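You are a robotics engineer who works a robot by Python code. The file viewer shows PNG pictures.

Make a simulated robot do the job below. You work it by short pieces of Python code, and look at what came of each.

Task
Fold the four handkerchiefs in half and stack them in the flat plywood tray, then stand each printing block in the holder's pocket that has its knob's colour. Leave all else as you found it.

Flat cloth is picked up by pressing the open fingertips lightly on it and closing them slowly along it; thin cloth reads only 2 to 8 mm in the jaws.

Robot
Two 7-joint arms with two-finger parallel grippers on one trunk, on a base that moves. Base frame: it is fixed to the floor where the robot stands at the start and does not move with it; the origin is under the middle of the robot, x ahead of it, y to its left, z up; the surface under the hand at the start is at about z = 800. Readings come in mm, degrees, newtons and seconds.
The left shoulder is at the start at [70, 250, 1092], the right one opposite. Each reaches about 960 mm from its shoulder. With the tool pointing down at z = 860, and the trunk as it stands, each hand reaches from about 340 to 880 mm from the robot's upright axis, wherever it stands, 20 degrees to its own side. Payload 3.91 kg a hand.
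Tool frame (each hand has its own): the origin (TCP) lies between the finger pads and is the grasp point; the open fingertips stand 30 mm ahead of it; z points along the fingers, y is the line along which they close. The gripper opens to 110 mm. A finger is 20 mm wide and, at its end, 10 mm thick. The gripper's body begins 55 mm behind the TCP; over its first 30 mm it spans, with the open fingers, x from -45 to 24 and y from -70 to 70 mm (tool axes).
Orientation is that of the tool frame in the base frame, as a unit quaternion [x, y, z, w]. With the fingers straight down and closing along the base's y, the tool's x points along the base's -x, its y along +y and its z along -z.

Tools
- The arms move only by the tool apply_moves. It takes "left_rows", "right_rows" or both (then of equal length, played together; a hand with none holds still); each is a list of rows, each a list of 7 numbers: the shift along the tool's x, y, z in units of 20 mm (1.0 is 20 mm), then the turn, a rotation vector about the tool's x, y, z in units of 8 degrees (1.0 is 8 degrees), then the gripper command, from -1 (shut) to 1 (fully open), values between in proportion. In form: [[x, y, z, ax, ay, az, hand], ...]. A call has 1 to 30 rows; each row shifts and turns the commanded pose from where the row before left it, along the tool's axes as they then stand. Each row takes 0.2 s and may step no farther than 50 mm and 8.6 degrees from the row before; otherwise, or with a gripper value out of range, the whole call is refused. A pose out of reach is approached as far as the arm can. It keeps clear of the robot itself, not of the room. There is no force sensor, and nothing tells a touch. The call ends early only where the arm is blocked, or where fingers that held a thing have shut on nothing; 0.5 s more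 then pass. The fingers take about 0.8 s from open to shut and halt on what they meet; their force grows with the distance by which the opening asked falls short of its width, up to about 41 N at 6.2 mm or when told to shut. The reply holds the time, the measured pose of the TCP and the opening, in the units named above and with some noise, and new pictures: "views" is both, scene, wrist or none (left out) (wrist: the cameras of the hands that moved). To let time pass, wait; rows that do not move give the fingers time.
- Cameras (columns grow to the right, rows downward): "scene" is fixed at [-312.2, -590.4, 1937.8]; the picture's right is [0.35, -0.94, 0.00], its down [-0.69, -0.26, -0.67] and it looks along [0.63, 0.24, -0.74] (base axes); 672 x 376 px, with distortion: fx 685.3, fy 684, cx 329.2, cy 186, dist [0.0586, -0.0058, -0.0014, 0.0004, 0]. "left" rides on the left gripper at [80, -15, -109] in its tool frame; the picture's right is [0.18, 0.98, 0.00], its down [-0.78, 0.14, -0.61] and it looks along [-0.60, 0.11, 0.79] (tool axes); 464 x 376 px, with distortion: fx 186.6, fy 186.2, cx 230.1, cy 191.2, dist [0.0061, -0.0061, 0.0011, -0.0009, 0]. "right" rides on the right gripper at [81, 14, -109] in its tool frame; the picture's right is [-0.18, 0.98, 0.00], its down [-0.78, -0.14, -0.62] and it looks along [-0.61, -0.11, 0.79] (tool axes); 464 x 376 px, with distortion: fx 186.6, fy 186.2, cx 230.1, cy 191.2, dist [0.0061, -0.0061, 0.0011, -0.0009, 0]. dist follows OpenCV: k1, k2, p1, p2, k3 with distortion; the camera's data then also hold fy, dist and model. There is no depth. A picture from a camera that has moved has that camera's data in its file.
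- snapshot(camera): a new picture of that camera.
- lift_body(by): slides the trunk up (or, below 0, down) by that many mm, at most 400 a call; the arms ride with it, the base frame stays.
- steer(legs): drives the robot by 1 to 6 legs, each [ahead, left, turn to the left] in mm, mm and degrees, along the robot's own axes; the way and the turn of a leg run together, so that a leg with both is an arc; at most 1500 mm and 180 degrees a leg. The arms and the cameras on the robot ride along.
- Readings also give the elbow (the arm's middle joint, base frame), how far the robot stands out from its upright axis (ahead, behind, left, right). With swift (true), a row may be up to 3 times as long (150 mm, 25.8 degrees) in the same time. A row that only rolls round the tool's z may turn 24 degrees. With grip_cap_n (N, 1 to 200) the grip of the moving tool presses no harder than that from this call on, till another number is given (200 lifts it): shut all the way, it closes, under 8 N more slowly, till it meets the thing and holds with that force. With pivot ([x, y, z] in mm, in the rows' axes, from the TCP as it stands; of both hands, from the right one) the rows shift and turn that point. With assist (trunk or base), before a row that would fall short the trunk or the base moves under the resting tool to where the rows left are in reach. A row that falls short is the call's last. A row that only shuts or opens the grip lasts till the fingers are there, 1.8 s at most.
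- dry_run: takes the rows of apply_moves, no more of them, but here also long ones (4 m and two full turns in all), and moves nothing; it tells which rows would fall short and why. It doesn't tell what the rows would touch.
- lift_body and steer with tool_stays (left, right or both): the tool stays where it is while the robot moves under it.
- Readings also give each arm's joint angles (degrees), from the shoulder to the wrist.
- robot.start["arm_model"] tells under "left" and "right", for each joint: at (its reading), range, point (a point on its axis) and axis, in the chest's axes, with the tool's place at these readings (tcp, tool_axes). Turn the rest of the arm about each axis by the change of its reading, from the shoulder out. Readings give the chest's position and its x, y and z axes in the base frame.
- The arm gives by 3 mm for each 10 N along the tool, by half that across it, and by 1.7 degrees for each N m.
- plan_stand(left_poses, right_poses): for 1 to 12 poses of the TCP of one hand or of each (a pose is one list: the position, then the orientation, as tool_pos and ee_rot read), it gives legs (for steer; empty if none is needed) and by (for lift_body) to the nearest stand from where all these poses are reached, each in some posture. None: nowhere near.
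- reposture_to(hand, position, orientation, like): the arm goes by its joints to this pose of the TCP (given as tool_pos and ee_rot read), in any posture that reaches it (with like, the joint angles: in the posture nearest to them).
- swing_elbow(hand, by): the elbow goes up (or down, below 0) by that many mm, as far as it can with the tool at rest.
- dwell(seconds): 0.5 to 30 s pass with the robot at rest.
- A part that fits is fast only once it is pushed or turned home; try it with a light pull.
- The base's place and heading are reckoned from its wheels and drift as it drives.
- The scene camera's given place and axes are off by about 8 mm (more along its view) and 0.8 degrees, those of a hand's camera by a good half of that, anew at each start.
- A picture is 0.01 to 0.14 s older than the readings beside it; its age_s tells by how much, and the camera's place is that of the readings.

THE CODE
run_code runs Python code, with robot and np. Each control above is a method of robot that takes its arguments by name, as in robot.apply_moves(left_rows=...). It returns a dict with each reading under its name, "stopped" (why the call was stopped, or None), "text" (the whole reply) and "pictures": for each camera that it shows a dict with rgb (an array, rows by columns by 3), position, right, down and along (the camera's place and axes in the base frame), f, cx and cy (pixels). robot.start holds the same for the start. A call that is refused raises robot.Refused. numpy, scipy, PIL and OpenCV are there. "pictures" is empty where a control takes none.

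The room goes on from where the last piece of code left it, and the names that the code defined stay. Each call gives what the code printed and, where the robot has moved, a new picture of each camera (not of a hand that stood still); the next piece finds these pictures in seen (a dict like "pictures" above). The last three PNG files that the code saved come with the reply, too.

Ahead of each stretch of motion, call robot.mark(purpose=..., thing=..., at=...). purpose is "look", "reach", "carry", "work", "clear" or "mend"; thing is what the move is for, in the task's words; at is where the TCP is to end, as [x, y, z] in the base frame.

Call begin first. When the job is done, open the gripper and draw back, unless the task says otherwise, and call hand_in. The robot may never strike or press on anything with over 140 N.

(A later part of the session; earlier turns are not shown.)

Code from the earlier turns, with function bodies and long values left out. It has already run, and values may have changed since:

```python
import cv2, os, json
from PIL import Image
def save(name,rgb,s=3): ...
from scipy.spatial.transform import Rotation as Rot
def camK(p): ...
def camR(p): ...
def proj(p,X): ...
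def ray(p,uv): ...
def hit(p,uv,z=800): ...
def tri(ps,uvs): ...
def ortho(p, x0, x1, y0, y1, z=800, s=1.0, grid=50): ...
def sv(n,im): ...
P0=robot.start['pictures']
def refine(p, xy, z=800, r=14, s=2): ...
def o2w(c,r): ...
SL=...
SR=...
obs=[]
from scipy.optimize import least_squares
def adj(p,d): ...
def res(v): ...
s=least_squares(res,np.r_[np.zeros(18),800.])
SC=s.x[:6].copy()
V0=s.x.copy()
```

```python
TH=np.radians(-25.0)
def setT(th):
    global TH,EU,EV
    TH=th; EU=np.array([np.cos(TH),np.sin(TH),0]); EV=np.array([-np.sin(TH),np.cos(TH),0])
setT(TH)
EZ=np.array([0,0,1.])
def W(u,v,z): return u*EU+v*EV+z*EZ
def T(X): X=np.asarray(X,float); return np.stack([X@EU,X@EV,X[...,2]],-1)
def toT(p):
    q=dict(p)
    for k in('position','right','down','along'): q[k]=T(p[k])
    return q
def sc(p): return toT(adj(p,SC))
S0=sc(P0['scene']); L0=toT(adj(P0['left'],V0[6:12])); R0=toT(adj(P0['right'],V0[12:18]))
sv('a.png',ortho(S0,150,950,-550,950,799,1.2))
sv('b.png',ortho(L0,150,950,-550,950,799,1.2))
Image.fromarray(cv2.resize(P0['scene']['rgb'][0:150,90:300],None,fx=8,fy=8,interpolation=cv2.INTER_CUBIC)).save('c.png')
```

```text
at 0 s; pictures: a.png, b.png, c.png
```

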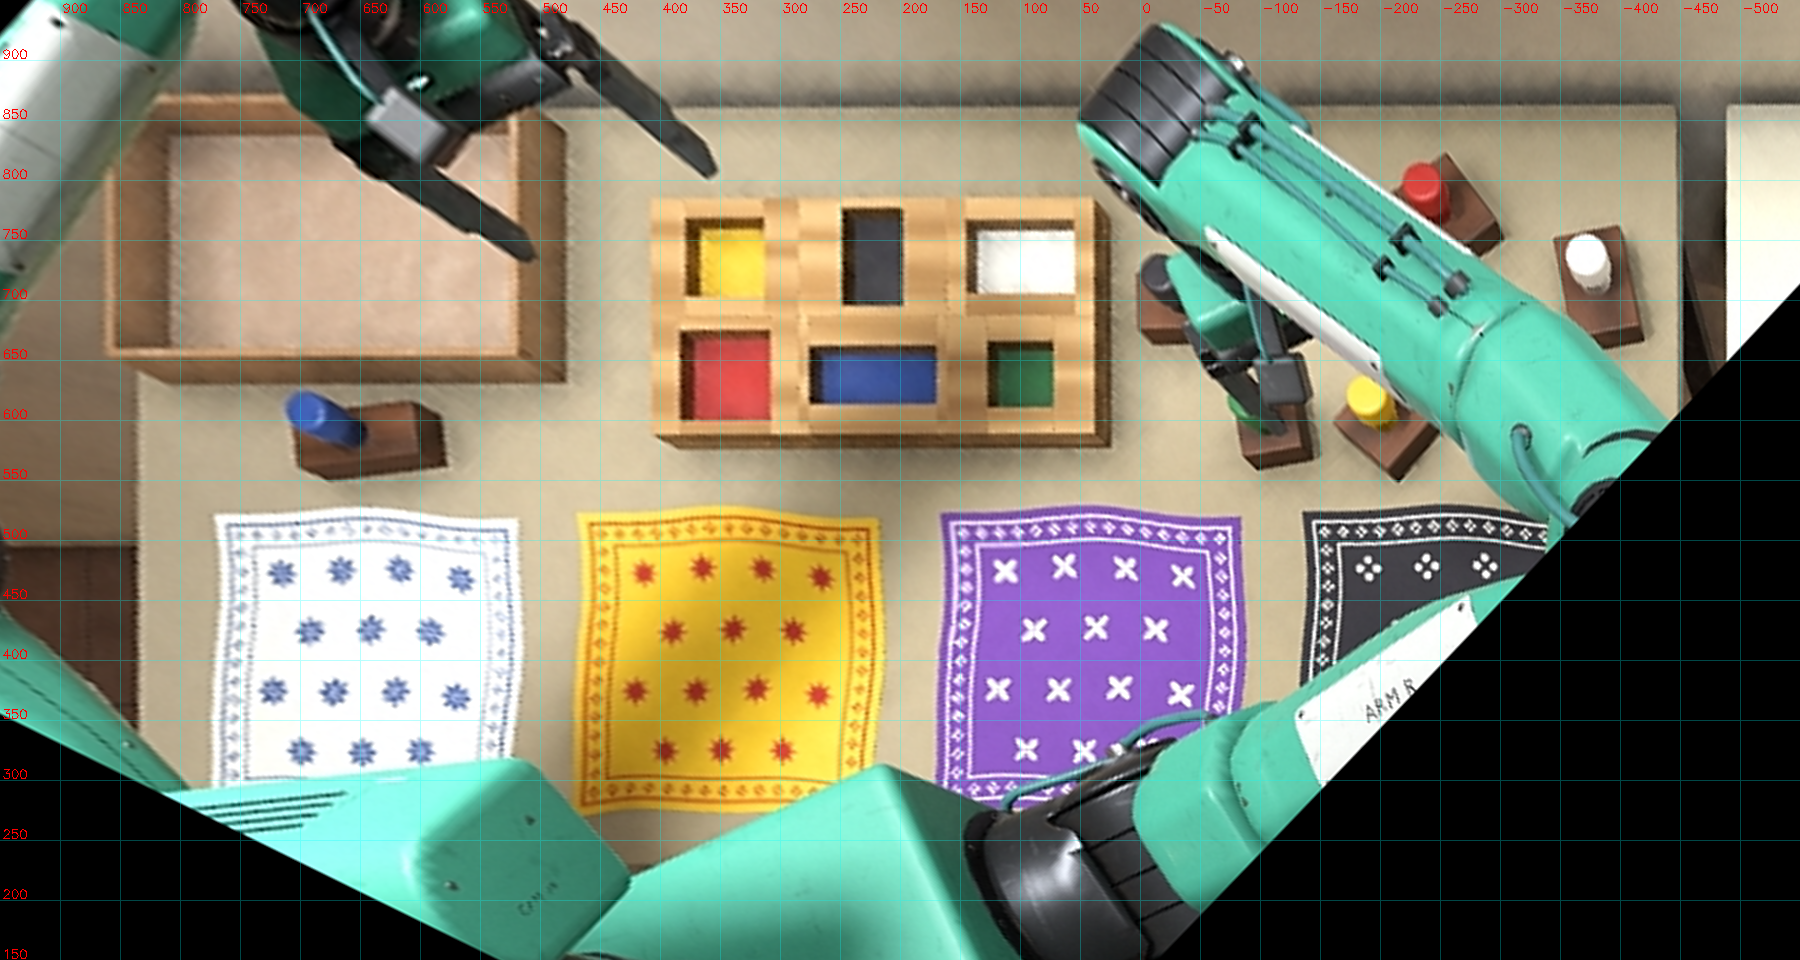

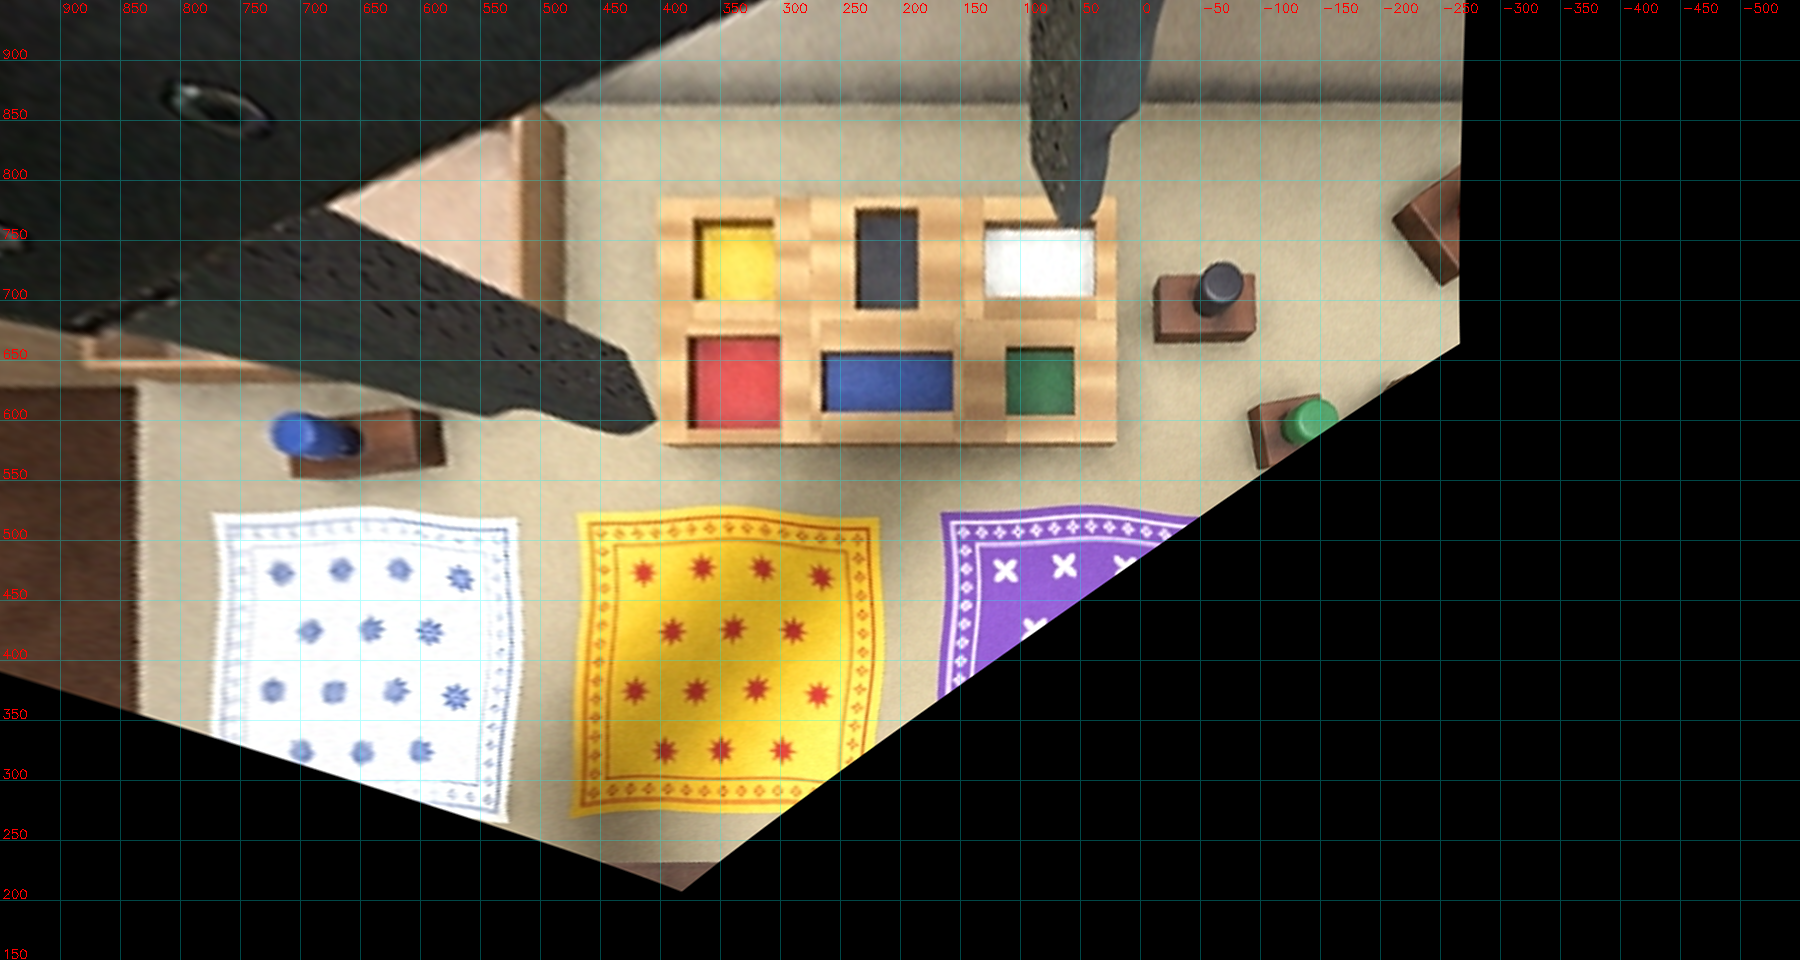

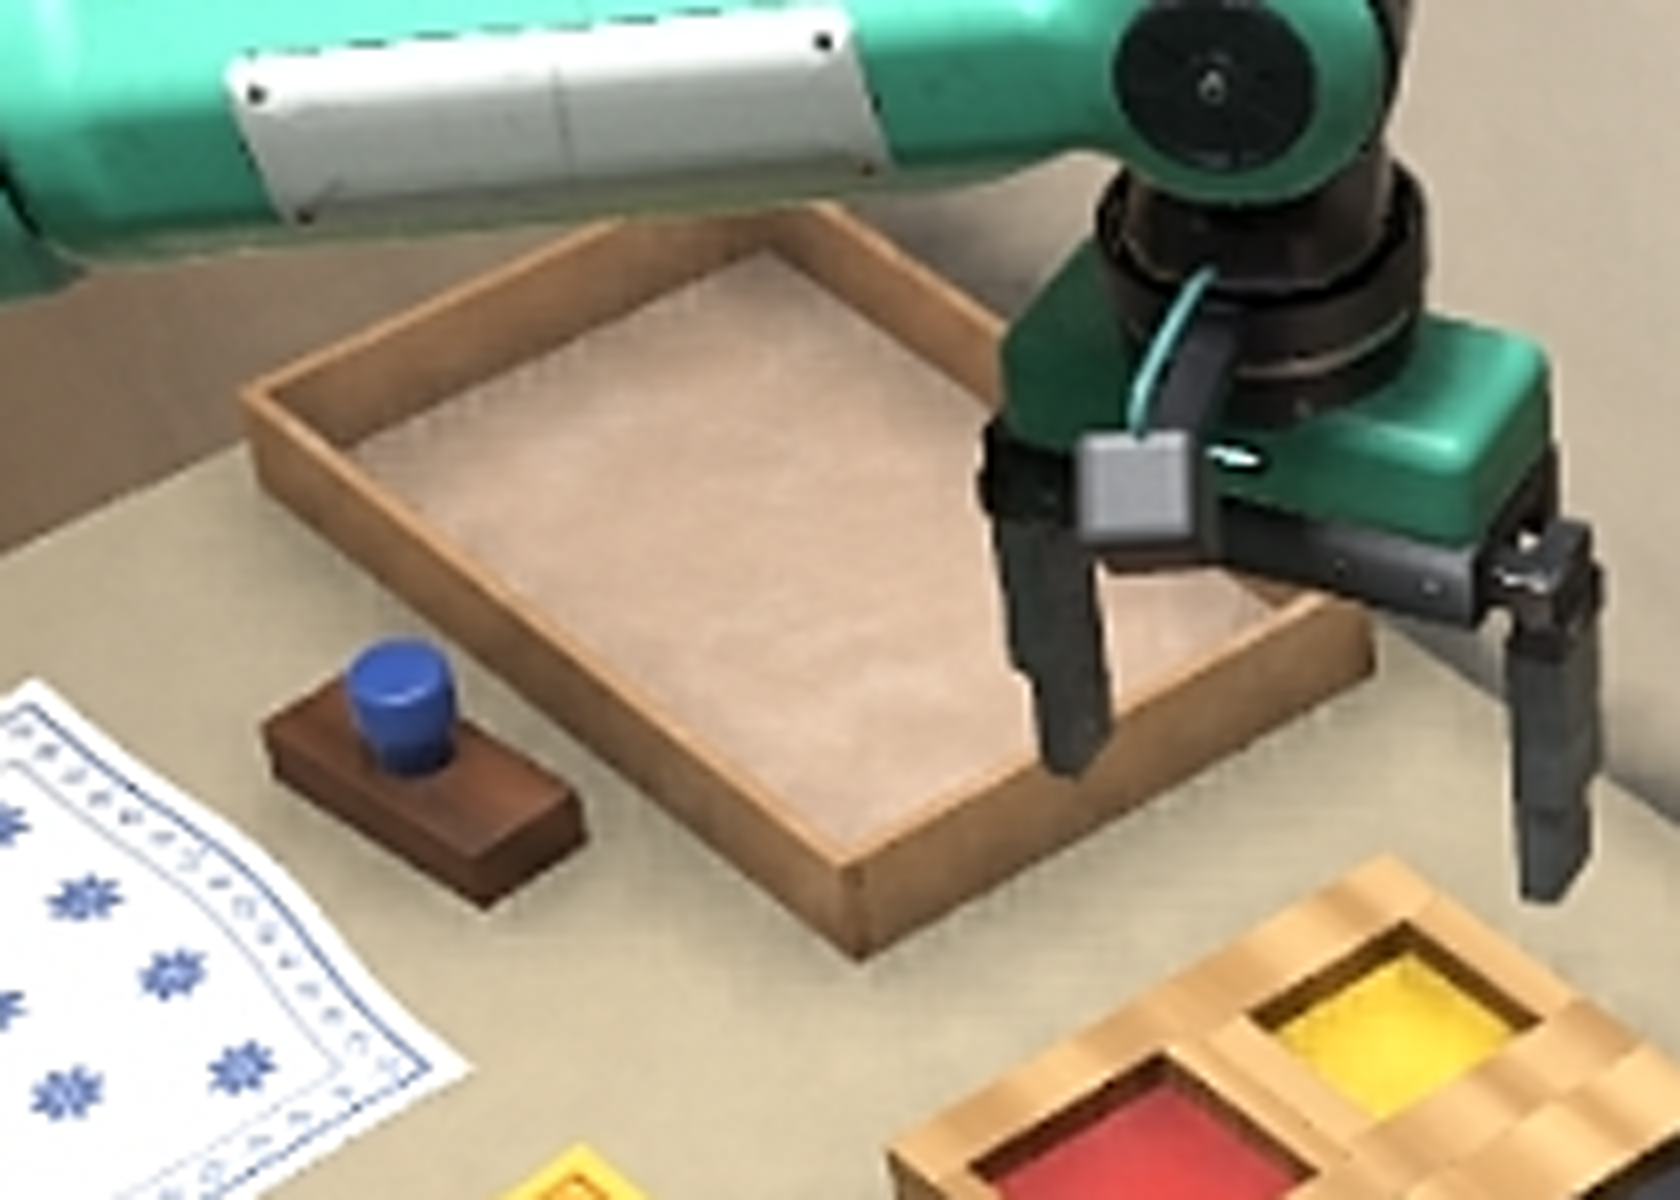

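```python
from scipy.interpolate import CubicSpline, PchipInterpolator
from scipy.spatial.transform import Slerp
RTB=np.array([EU,EV,EZ])   # base -> table axes
def meas(r,h): return T(np.array(r[h+'_tool_pos'])), RTB@Rot.from_quat(r[h+'_ee_rot']).as_matrix()
def Ry(yaw,tilt=0,roll=0):
    a=np.radians(yaw); x=np.array([np.cos(a),np.sin(a),0]); z=np.array([0,0,-1.])
    return Rot.from_rotvec([np.radians(roll),0,0]).as_matrix()@Rot.from_rotvec([0,-np.radians(tilt),0]).as_matrix()@np.c_[x,np.cross(z,x),z]
def G(mm): return float(np.clip(mm/55-1,-1,1))
CMD={h:[*meas(robot.start,h),110.] for h in('left','right')}
LAST=robot.start; LOG=[]
def torows(h,poses):
    p,R,_=CMD[h]; rows=[]
    for q,Q,g in poses:
        rows.append([*(R.T@(q-p)/20),*(np.degrees(Rot.from_matrix(R.T@Q).as_rotvec())/8),G(g)]); p,R=q,Q
    return [[float(x) for x in r] for r in rows]
def ease(n,a=.25,b=.3):
    t=(np.arange(n)+.5)/n; v=np.ones(n)
    if a: v=np.minimum(v,.15+t/a)
    if b: v=np.minimum(v,.12+(1-t)/b)
    return np.cumsum(v)/v.sum()
def path(h,way,n,a=.25,b=.3,start=None,wrot=5.5):
    # way: list of (pos,R,gap); smooth curve through them, n rows
    pts=[tuple(start or CMD[h])]+[(np.array(p,float),R,g) for p,R,g in way]
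    d=[0]
    for A,B in zip(pts,pts[1:]):
        d.append(d[-1]+max(np.linalg.norm(B[0]-A[0]),wrot*np.degrees(Rot.from_matrix(A[1].T@B[1]).magnitude()),1e-3))
    d=np.array(d)/d[-1]; s=np.clip(ease(n,a,b),0,1)
    P=PchipInterpolator(d,np.array([x[0] for x in pts]))(s)
    Rs=Slerp(d,Rot.from_matrix([x[1] for x in pts]))(s).as_matrix()
    g=np.interp(s,d,[x[2] for x in pts])
    return list(zip(P,Rs,g))
def mx(rows):
    a=np.array(rows); return round(np.linalg.norm(a[:,:3],axis=1).max()*20,1), round(np.linalg.norm(a[:,3:6],axis=1).max()*8,1)
def dry(left=None,right=None):
    kw={h+'_rows':torows(h,p) for h,p in(('left',left),('right',right)) if p}
    print({k:(len(v),mx(v)) for k,v in kw.items()}); r=robot.dry_run(**kw); print(r['text']); return r
def report(r):
    for h in('left','right'):
        p,R=meas(r,h); e=np.degrees(Rot.from_matrix(R@CMD[h][1].T).as_rotvec())
        print(h,'pos',p.round(1),'err',(p-CMD[h][0]).round(1),'roterr',e.round(1),'gap',r[h+'_finger_gap'],'J',r[h+'_joint angles'],'elb',T(r[h+'_elbow']).round())
    print('t',r['time_s'],'stopped',r['stopped'],'base',r['robot x, y, heading'],'chest',r['chest position'])
def go(left=None,right=None,views='both',**k):
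    global LAST
    kw={h+'_rows':torows(h,p) for h,p in(('left',left),('right',right)) if p}
    if views: k['views']=views
    r=robot.apply_moves(**kw,**k)
    for h,p in(('left',left),('right',right)):
        if p: CMD[h]=[np.array(p[-1][0]),p[-1][1],p[-1][2]]
    LAST=r; LOG.append(r); report(r)
    if r['stopped']: print(r['text'])
    return r
def mark(purpose,thing,at): robot.mark(purpose=purpose,thing=thing,at=[round(float(x),1) for x in W(*at)])
RL=Ry(90); RR=Ry(-90)
pl=path('left',[((397,133,925),RL,50)],19,.2,.25); pr=path('right',[((395,-50,925),RR,50)],19,.2,.25)
dry(pl,pr)
dry(pl+[(np.array([397,133,826.]),RL,50)],pr+[(np.array([395,-50,826.]),RR,50)])
```

```text
{'left_rows': (19, (np.float64(17.2), np.float64(7.3))), 'right_rows': (19, (np.float64(16.9), np.float64(4.1)))}
right hand would fall short: row 14 (row 14: joint 4 at its end (1 is at the shoulder); short by 17.0 mm and 4.0 degrees; the last pose is in reach with the trunk moved by -50.0 mm; with assist the robot looks for a place from which the rows are in reach)
{'left_rows': (20, (np.float64(99.0), np.float64(7.3))), 'right_rows': (20, (np.float64(99.0), np.float64(4.1)))}
right hand would fall short: row 14, 15, 16, 17, 18, 19, 20 (row 14: joint 4 at its end (1 is at the shoulder); short by 17.0 mm and 4.0 degrees; another posture of the arm reaches the last pose; with assist the robot looks for a place from which the rows are in reach)
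at 0 s; pictures: scene
```

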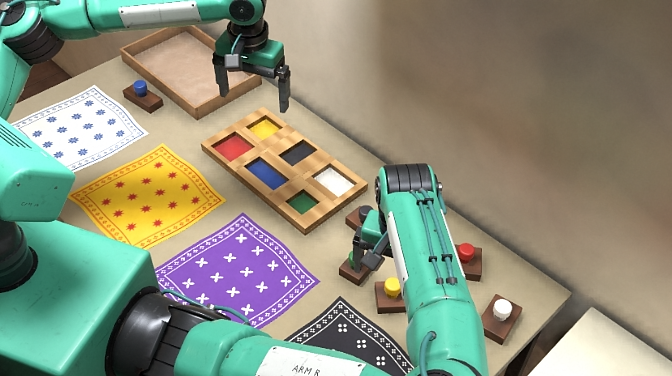

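```python
def resync(r):
    for h in('left','right'):
        p,R=meas(r,h); CMD[h][0]=p; CMD[h][1]=R
mark('reach','black handkerchief',(397,-350,830))
r=robot.steer(legs=[[0,0,-25]]); LAST=r; resync(r); report(r); print(r['text'])
```

```text
left pos [ 567.2 -107.1 1141.1] err [0. 0. 0.] roterr [0. 0. 0.] gap 110.0 J [116.4, -0.2, -90.5, 69.1, 115.3, -98.5, 71.1] elb [ 426.  232. 1270.]
right pos [ 357.2 -451.3 1032.5] err [0. 0. 0.] roterr [0. 0. 0.] gap 110.0 J [22.6, 120.4, -16.4, 128.6, 118.1, -79.6, 25.4] elb [  18. -597. 1281.]
t 1.8 stopped None base [-0.6, 2.7, -24.7] chest [2.6, -3.1, 1091.5]
time_s: 1.8
left_tool_pos: [468.8, -336.8, 1141.1]
left_ee_rot: [0.212, 0.977, 0.0, -0.003]
left_finger_gap: 110.0
left_joint angles: [116.4, -0.2, -90.5, 69.1, 115.3, -98.5, 71.1]
left_elbow: [484.0, 30.8, 1270.0]
right_tool_pos: [133.0, -560.0, 1032.5]
right_ee_rot: [0.21, 0.978, 0.006, -0.002]
right_finger_gap: 110.0
right_joint angles: [22.6, 120.4, -16.4, 128.6, 118.1, -79.6, 25.4]
right_elbow: [-235.9, -548.8, 1280.9]
trunk travel left (down, up): [-527.0, 413.0]
robot x, y, heading: [-0.6, 2.7, -24.7]
stands out: [620.0, 290.0, 310.0, 680.0]
chest position: [2.6, -3.1, 1091.5]
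chest axes: [[0.9108, -0.4128, -0.0033], [0.4128, 0.9108, 0.0015], [0.0023, -0.0027, 1.0]]
at 2 s; pictures: scene, right, left
```

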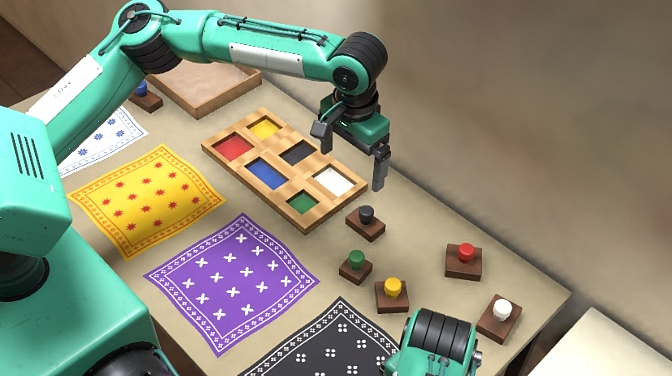

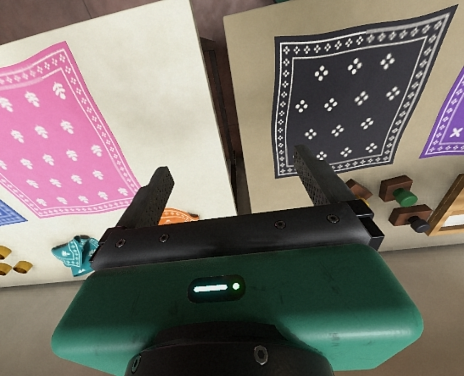

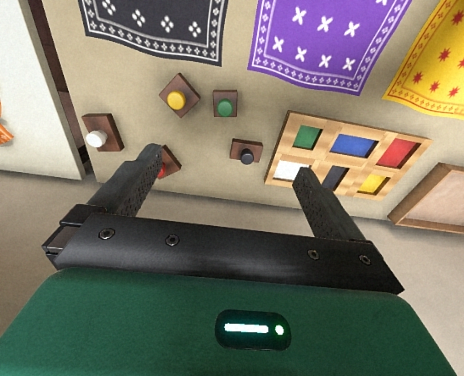

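```python
P1=dict(seen)
S1=sc(P1['scene']); 
sv('a.png',ortho(S1,150,950,-550,950,799,1.2))
sv('b.png',ortho(toT(P1['right']),150,950,-1400,100,799,1.2))
sv('c.png',ortho(toT(P1['left']),150,950,-550,950,799,1.2))
```

```text
at 2 s; pictures: a.png, b.png, c.png
```

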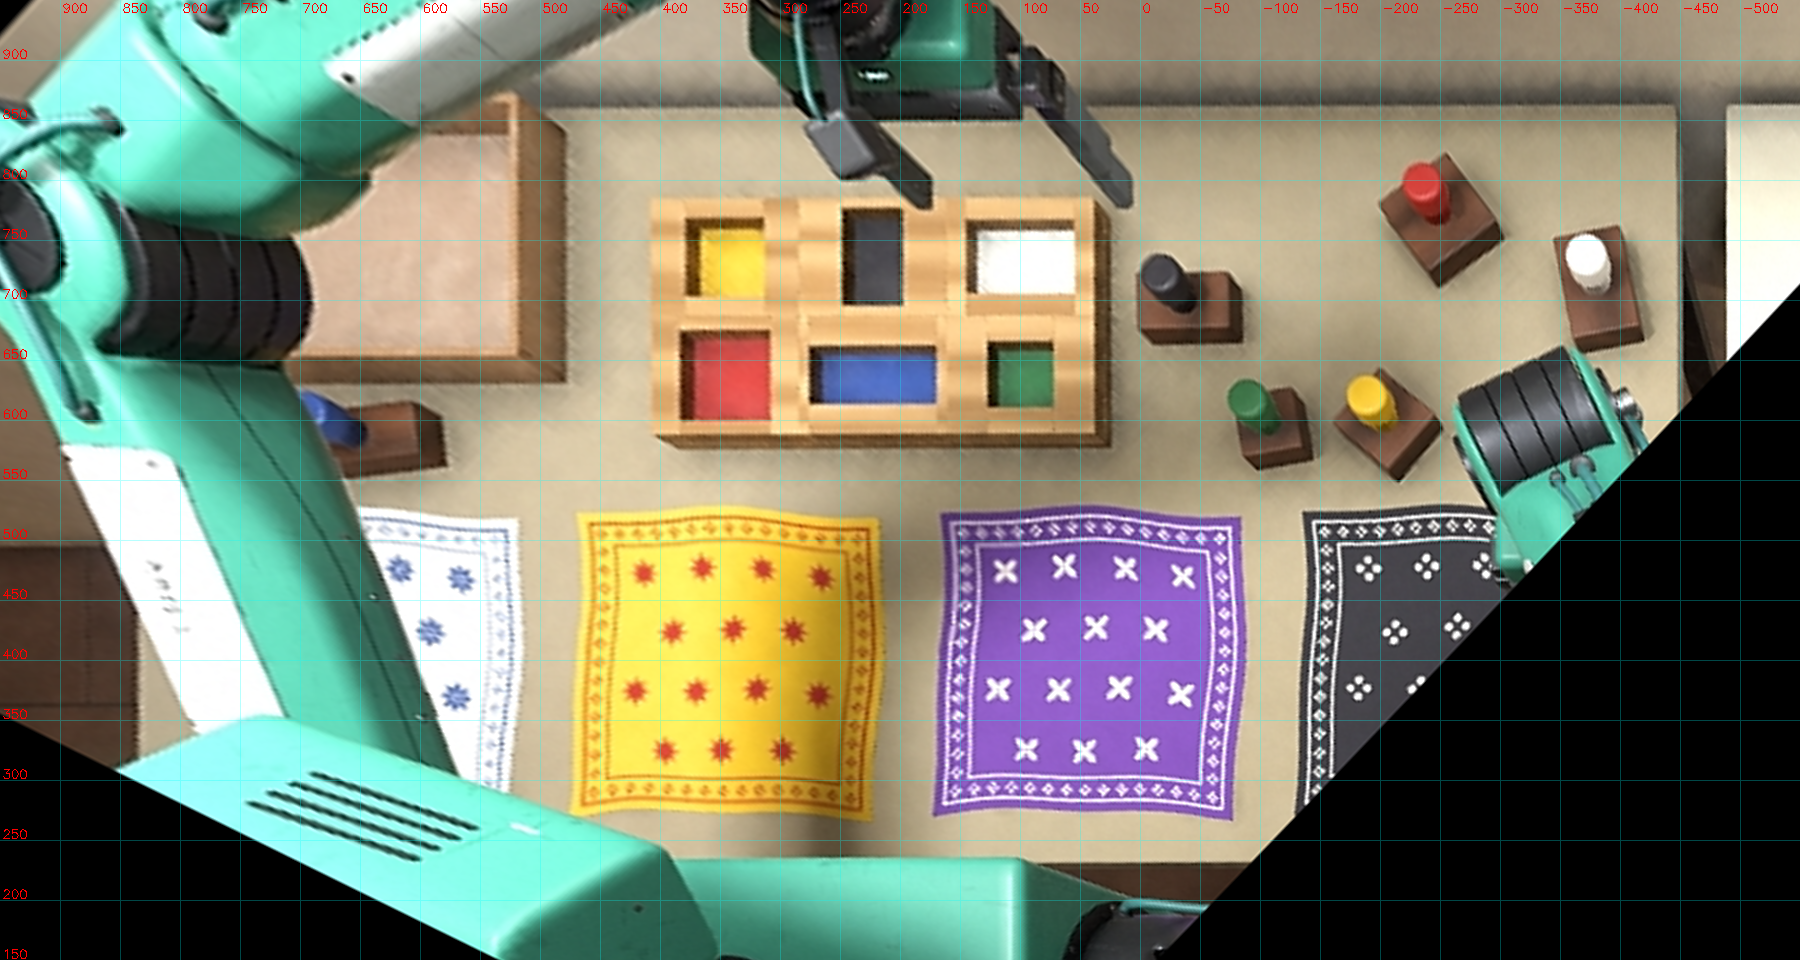

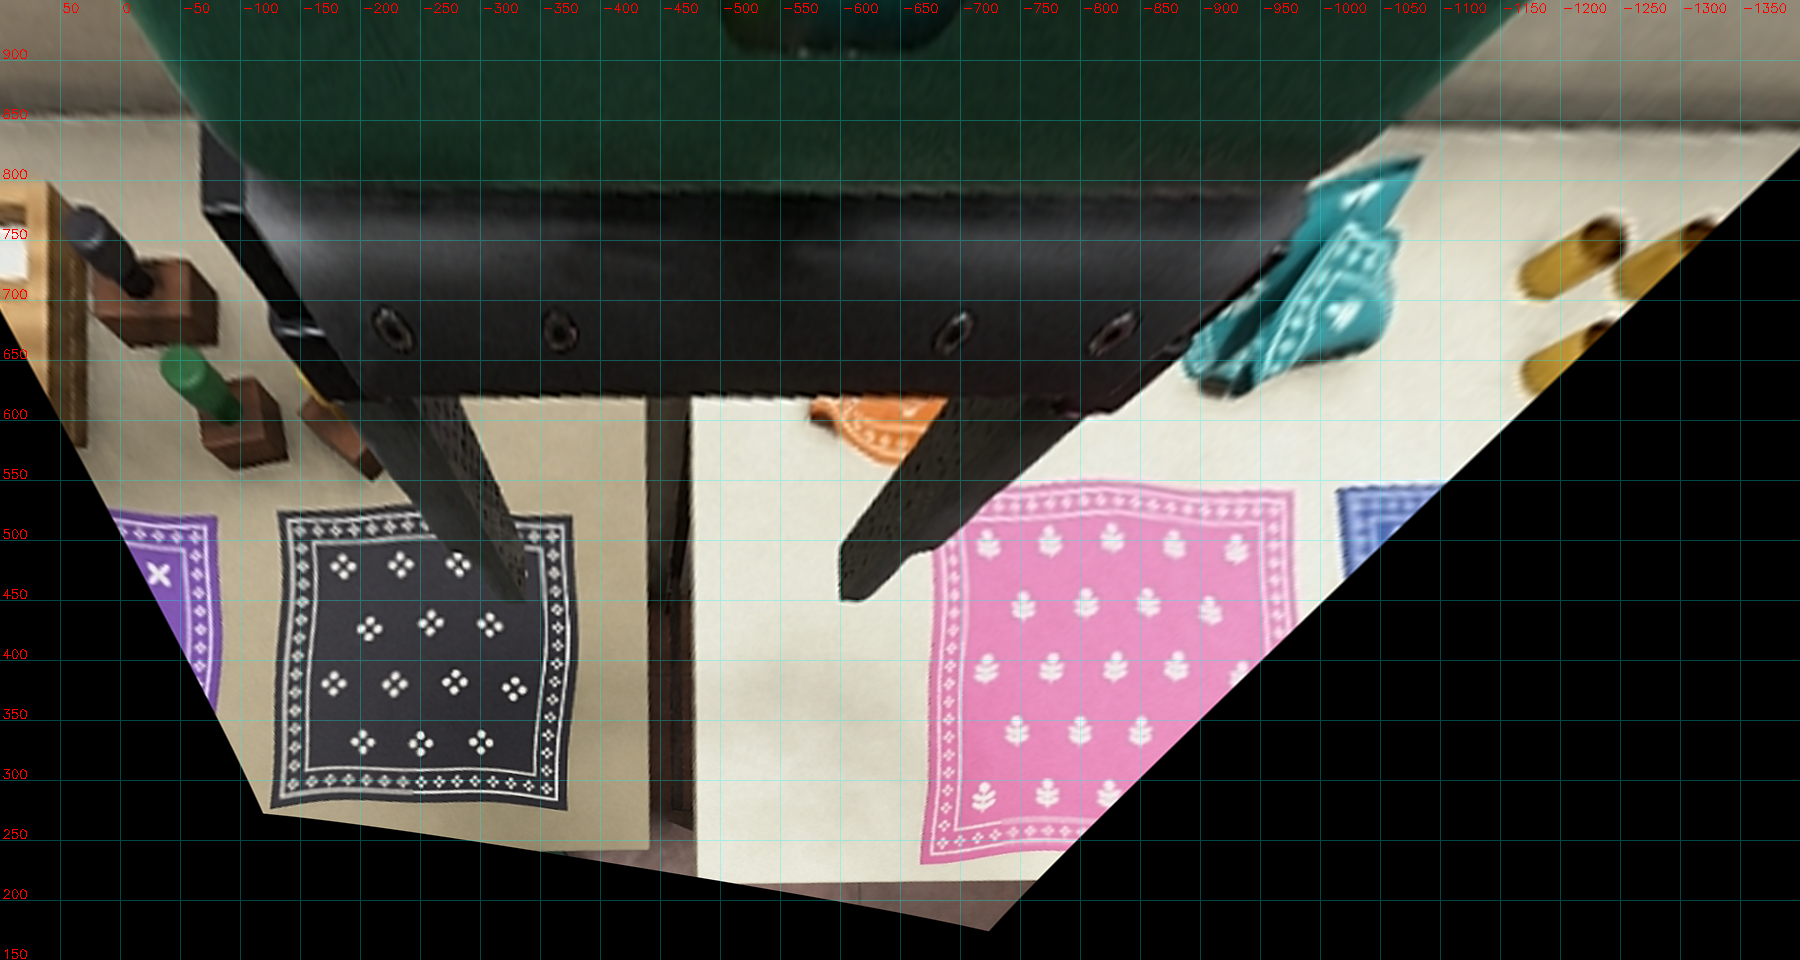

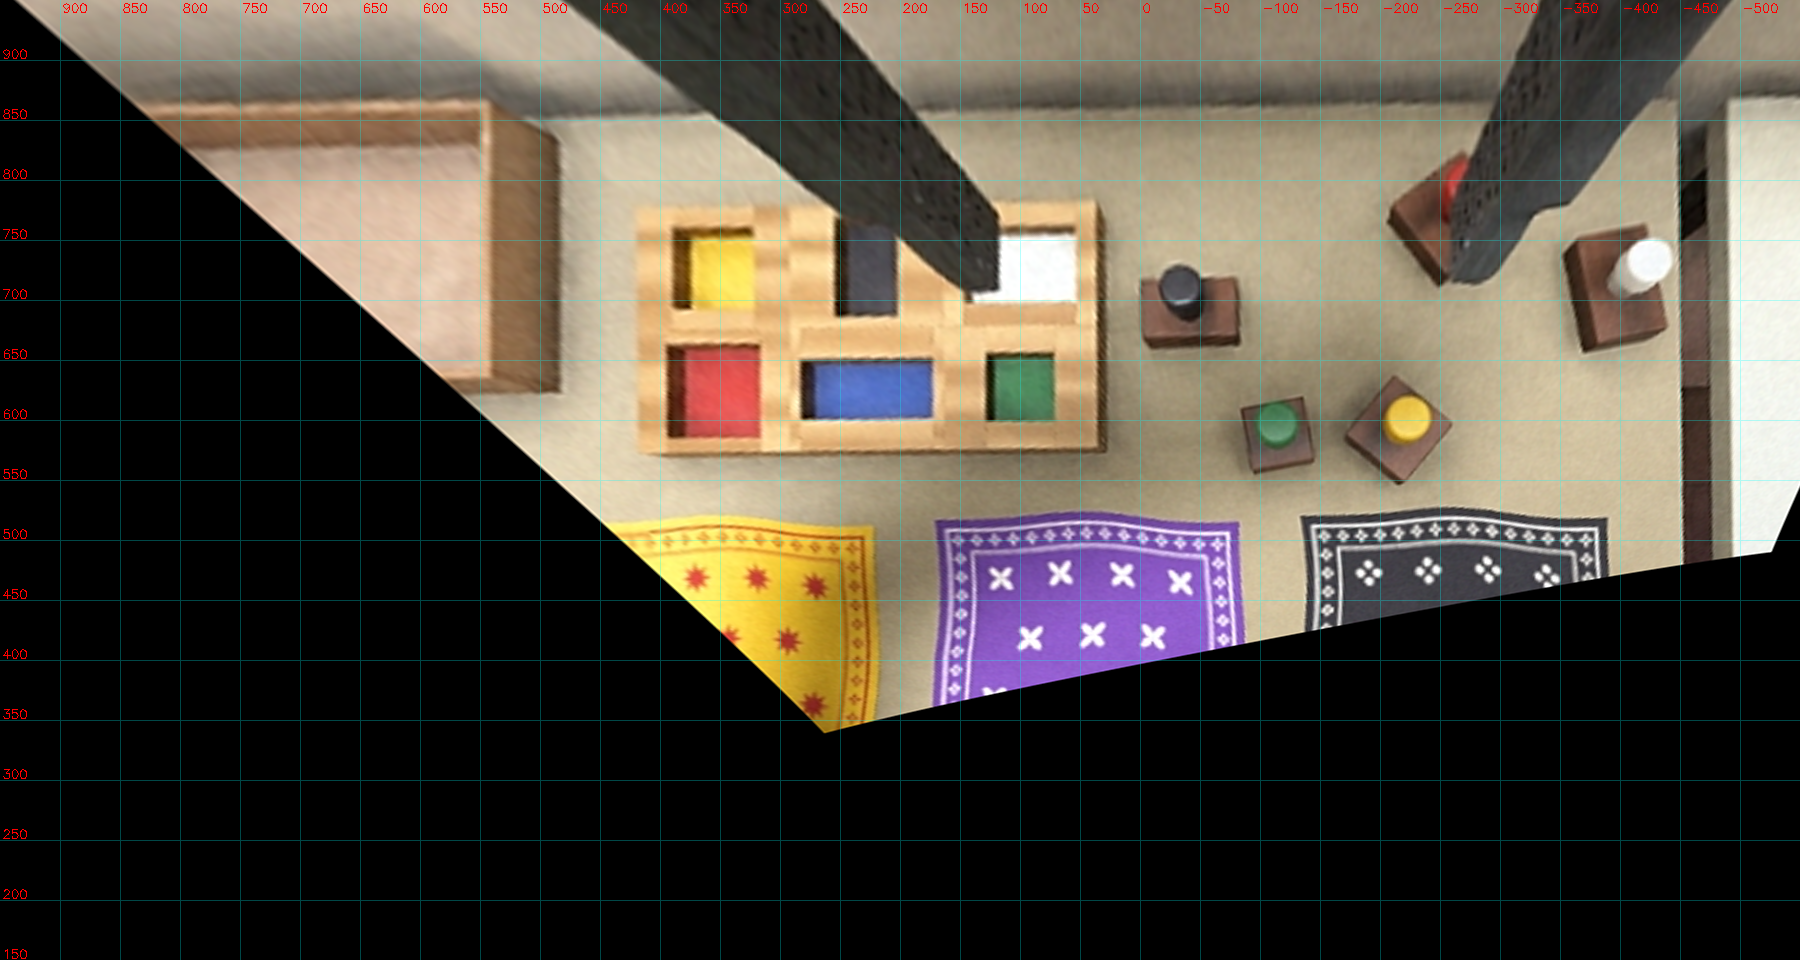

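```python
pl=path('left',[((397,-168,900),RL,50)],15,.2,.25); pr=path('right',[((396,-348,900),RR,50)],15,.2,.25)
d=dry(pl,pr)
d=dry(pl+[(np.array([397,-168,826.]),RL,50),(np.array([397,-168,1010.]),RL,50)],pr+[(np.array([396,-348,826.]),RR,50),(np.array([396,-348,1010.]),RR,50)])
print({k:v for k,v in d.items() if k!='pictures'})
```

```text
{'left_rows': (15, (np.float64(24.1), np.float64(7.2))), 'right_rows': (15, (np.float64(13.8), np.float64(7.1)))}
every row is in reach
{'left_rows': (17, (np.float64(184.0), np.float64(7.2))), 'right_rows': (17, (np.float64(184.0), np.float64(7.1)))}
every row is in reach
{'stopped': None, 'text': 'every row is in reach', 'every row is in reach': ''}
at 2 s; pictures: scene
```

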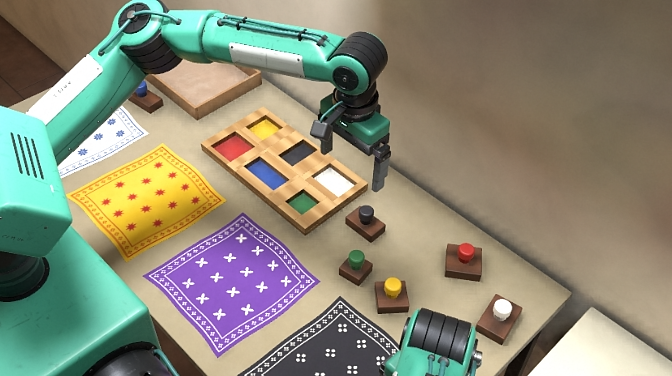

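```python
mark('reach','black handkerchief',(396,-258,900))
r=go(pl,pr)
P2=r['pictures']
sv('a.png',np.hstack([ortho(toT(P2[h]),230,570,-430,-90,800,2.4) for h in('left','right')]))
sv('b.png',np.hstack([cv2.resize(P2[h]['rgb'],None,fx=2,fy=2,interpolation=cv2.INTER_CUBIC) for h in('left','right')]))
```

```text
left pos [ 396.3 -167.4  901.5] err [-0.7  0.6  1.5] roterr [-0.1  0.1 -0. ] gap 50.5 J [97.1, -5.5, -95.5, 99.6, 95.8, -82.5, 13.8] elb [ 461.  196. 1138.]
right pos [ 394.6 -347.9  901.1] err [-1.4  0.1  1.1] roterr [ 0.2 -0.1  0.1] gap 50.5 J [-26.2, 115.5, 16.6, 135.1, 98.5, -65.6, -36.7] elb [ 173. -607. 1242.]
t 5.9 stopped None base [-0.6, 2.7, -24.6] chest [2.6, -3.3, 1090.7]
at 6 s; pictures: scene, right, left, a.png, b.png
```

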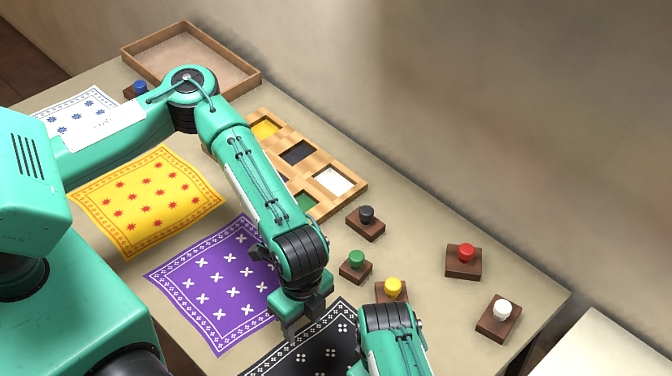

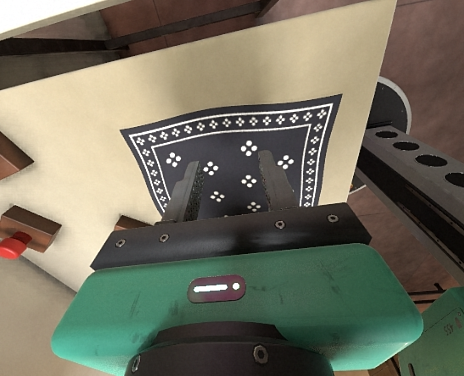

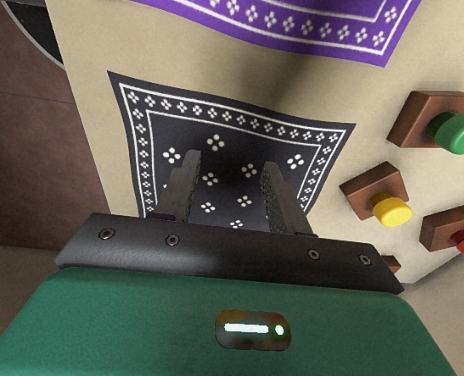

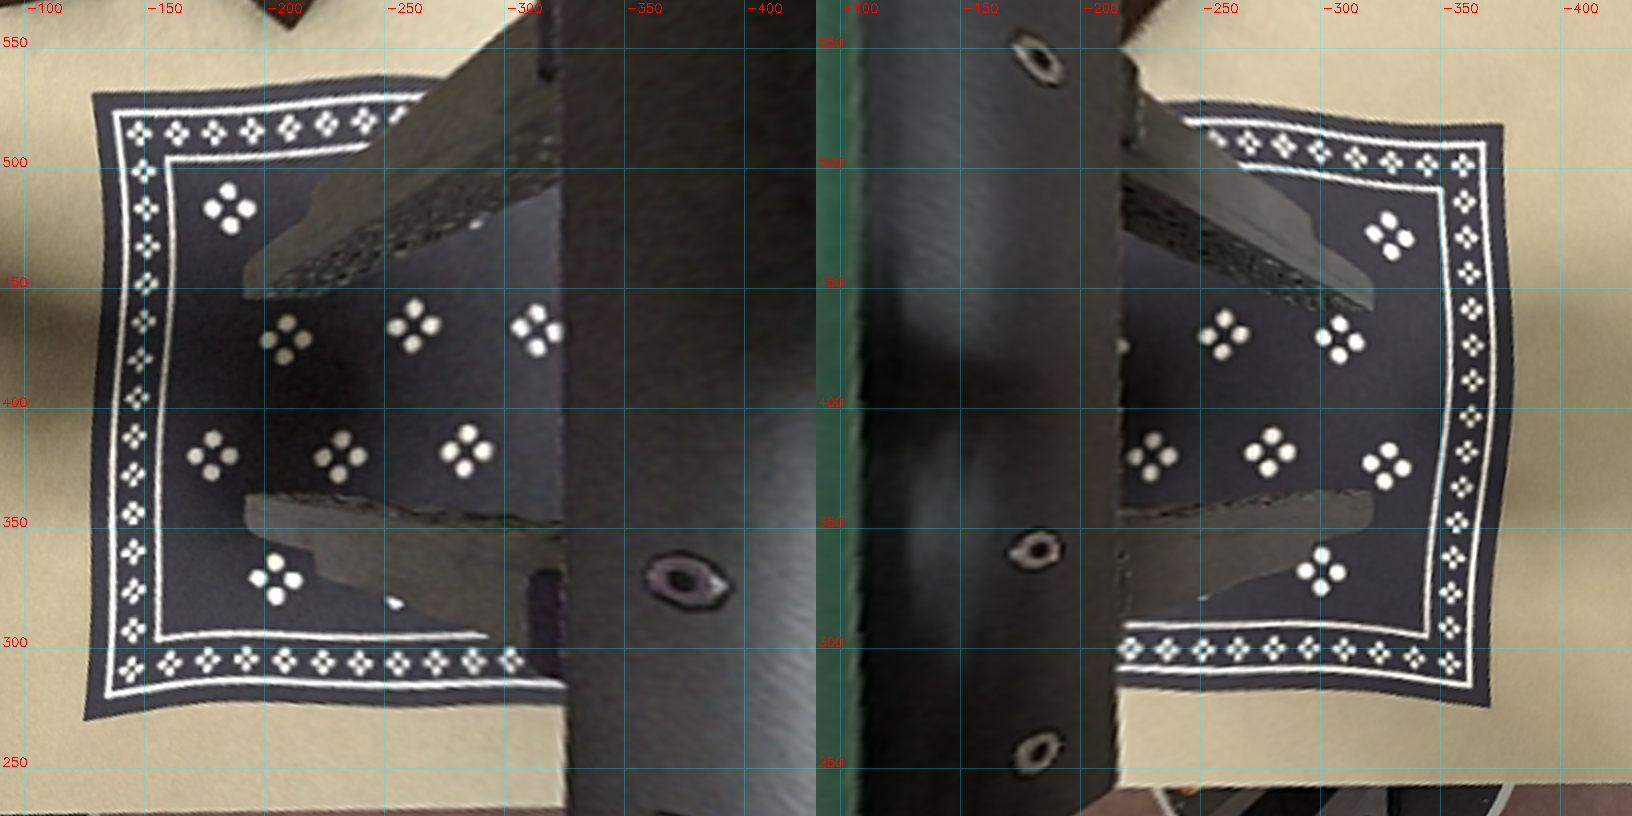

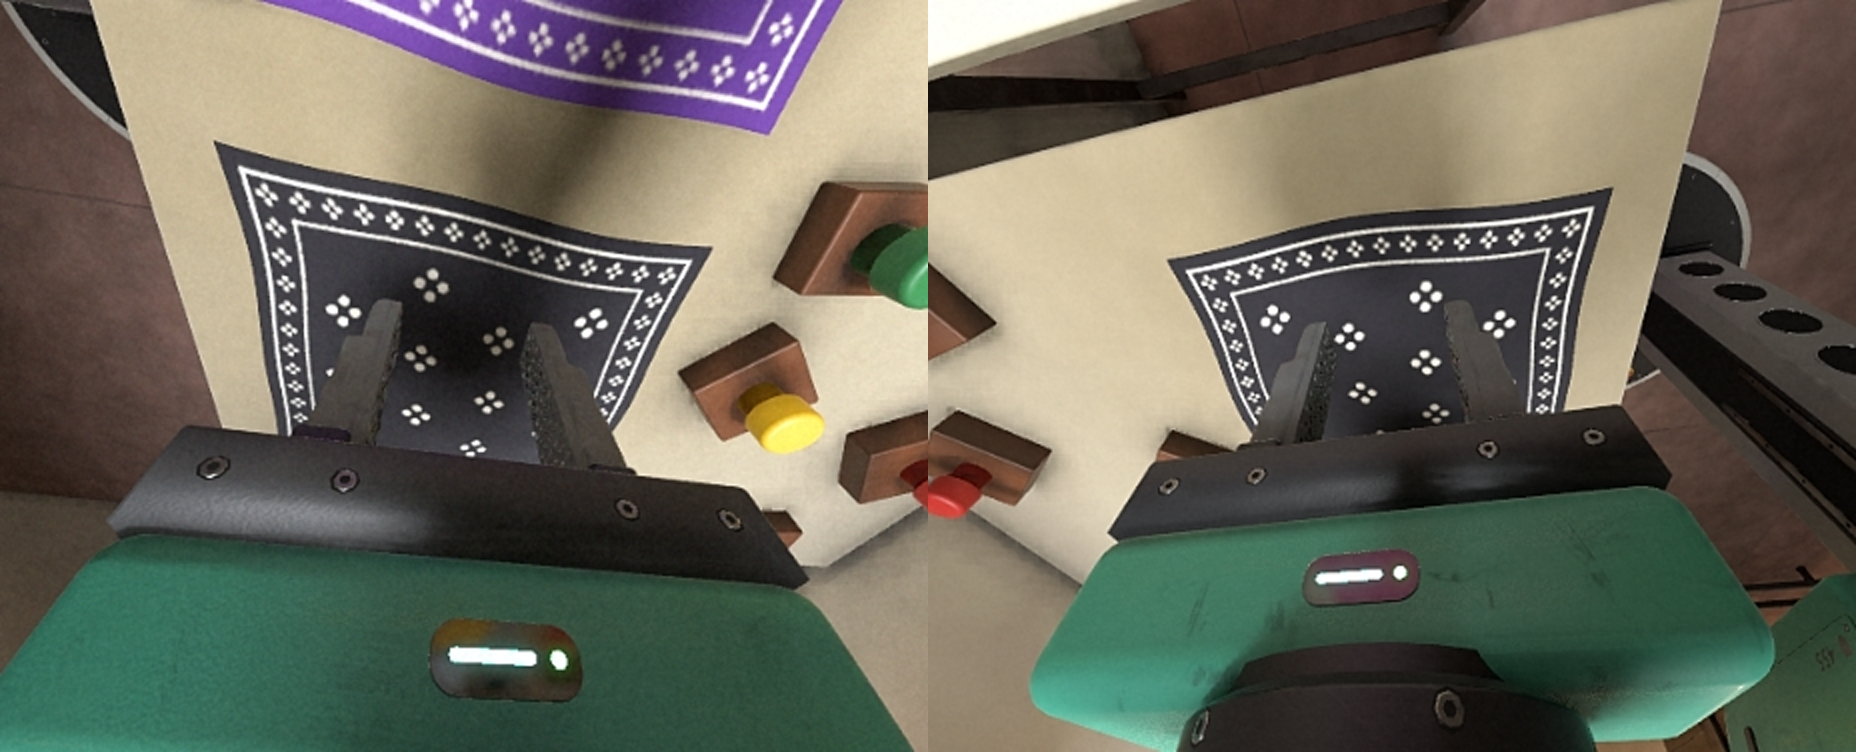

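```python
def crop(rgb,x0,x1,y0,y1,s,gam=1.0,step=10):
    im=cv2.resize(np.ascontiguousarray(rgb[y0:y1,x0:x1]),None,fx=s,fy=s,interpolation=cv2.INTER_CUBIC)
    if gam!=1: im=(255*(im/255.)**gam).astype(np.uint8)
    for x in range(-(-x0//step)*step,x1,step):
        c=int((x-x0+.5)*s); cv2.line(im,(c,0),(c,8),(255,0,0),1); cv2.putText(im,str(x),(c-12,20),0,.38,(255,0,0),1)
    for y in range(-(-y0//step)*step,y1,step):
        c=int((y-y0+.5)*s); cv2.line(im,(0,c),(8,c),(255,0,0),1); cv2.putText(im,str(y),(10,c+4),0,.38,(255,0,0),1)
    return im
sv('a.png',np.vstack([crop(P['left']['rgb'],40,420,135,300,5,.7) for P in(P0,P2)]))
sv('b.png',np.vstack([crop(P['right']['rgb'],40,420,135,300,5,.7) for P in(P1,P2)]))
for h in('left','right'):
    p,R=meas(r,h); c=toT(P2[h]); print(h,R.T@(c['position']-p),R.T@c['right'],R.T@c['down'],R.T@c['along'])
```

```text
left [  81.37  -14.76 -108.52] [ 0.18  0.98 -0.  ] [-0.78  0.14 -0.62] [-0.61  0.11  0.79]
right [  80.86   14.42 -109.8 ] [-0.18  0.98  0.  ] [-0.77 -0.14 -0.62] [-0.61 -0.11  0.79]
at 6 s; pictures: a.png, b.png
```

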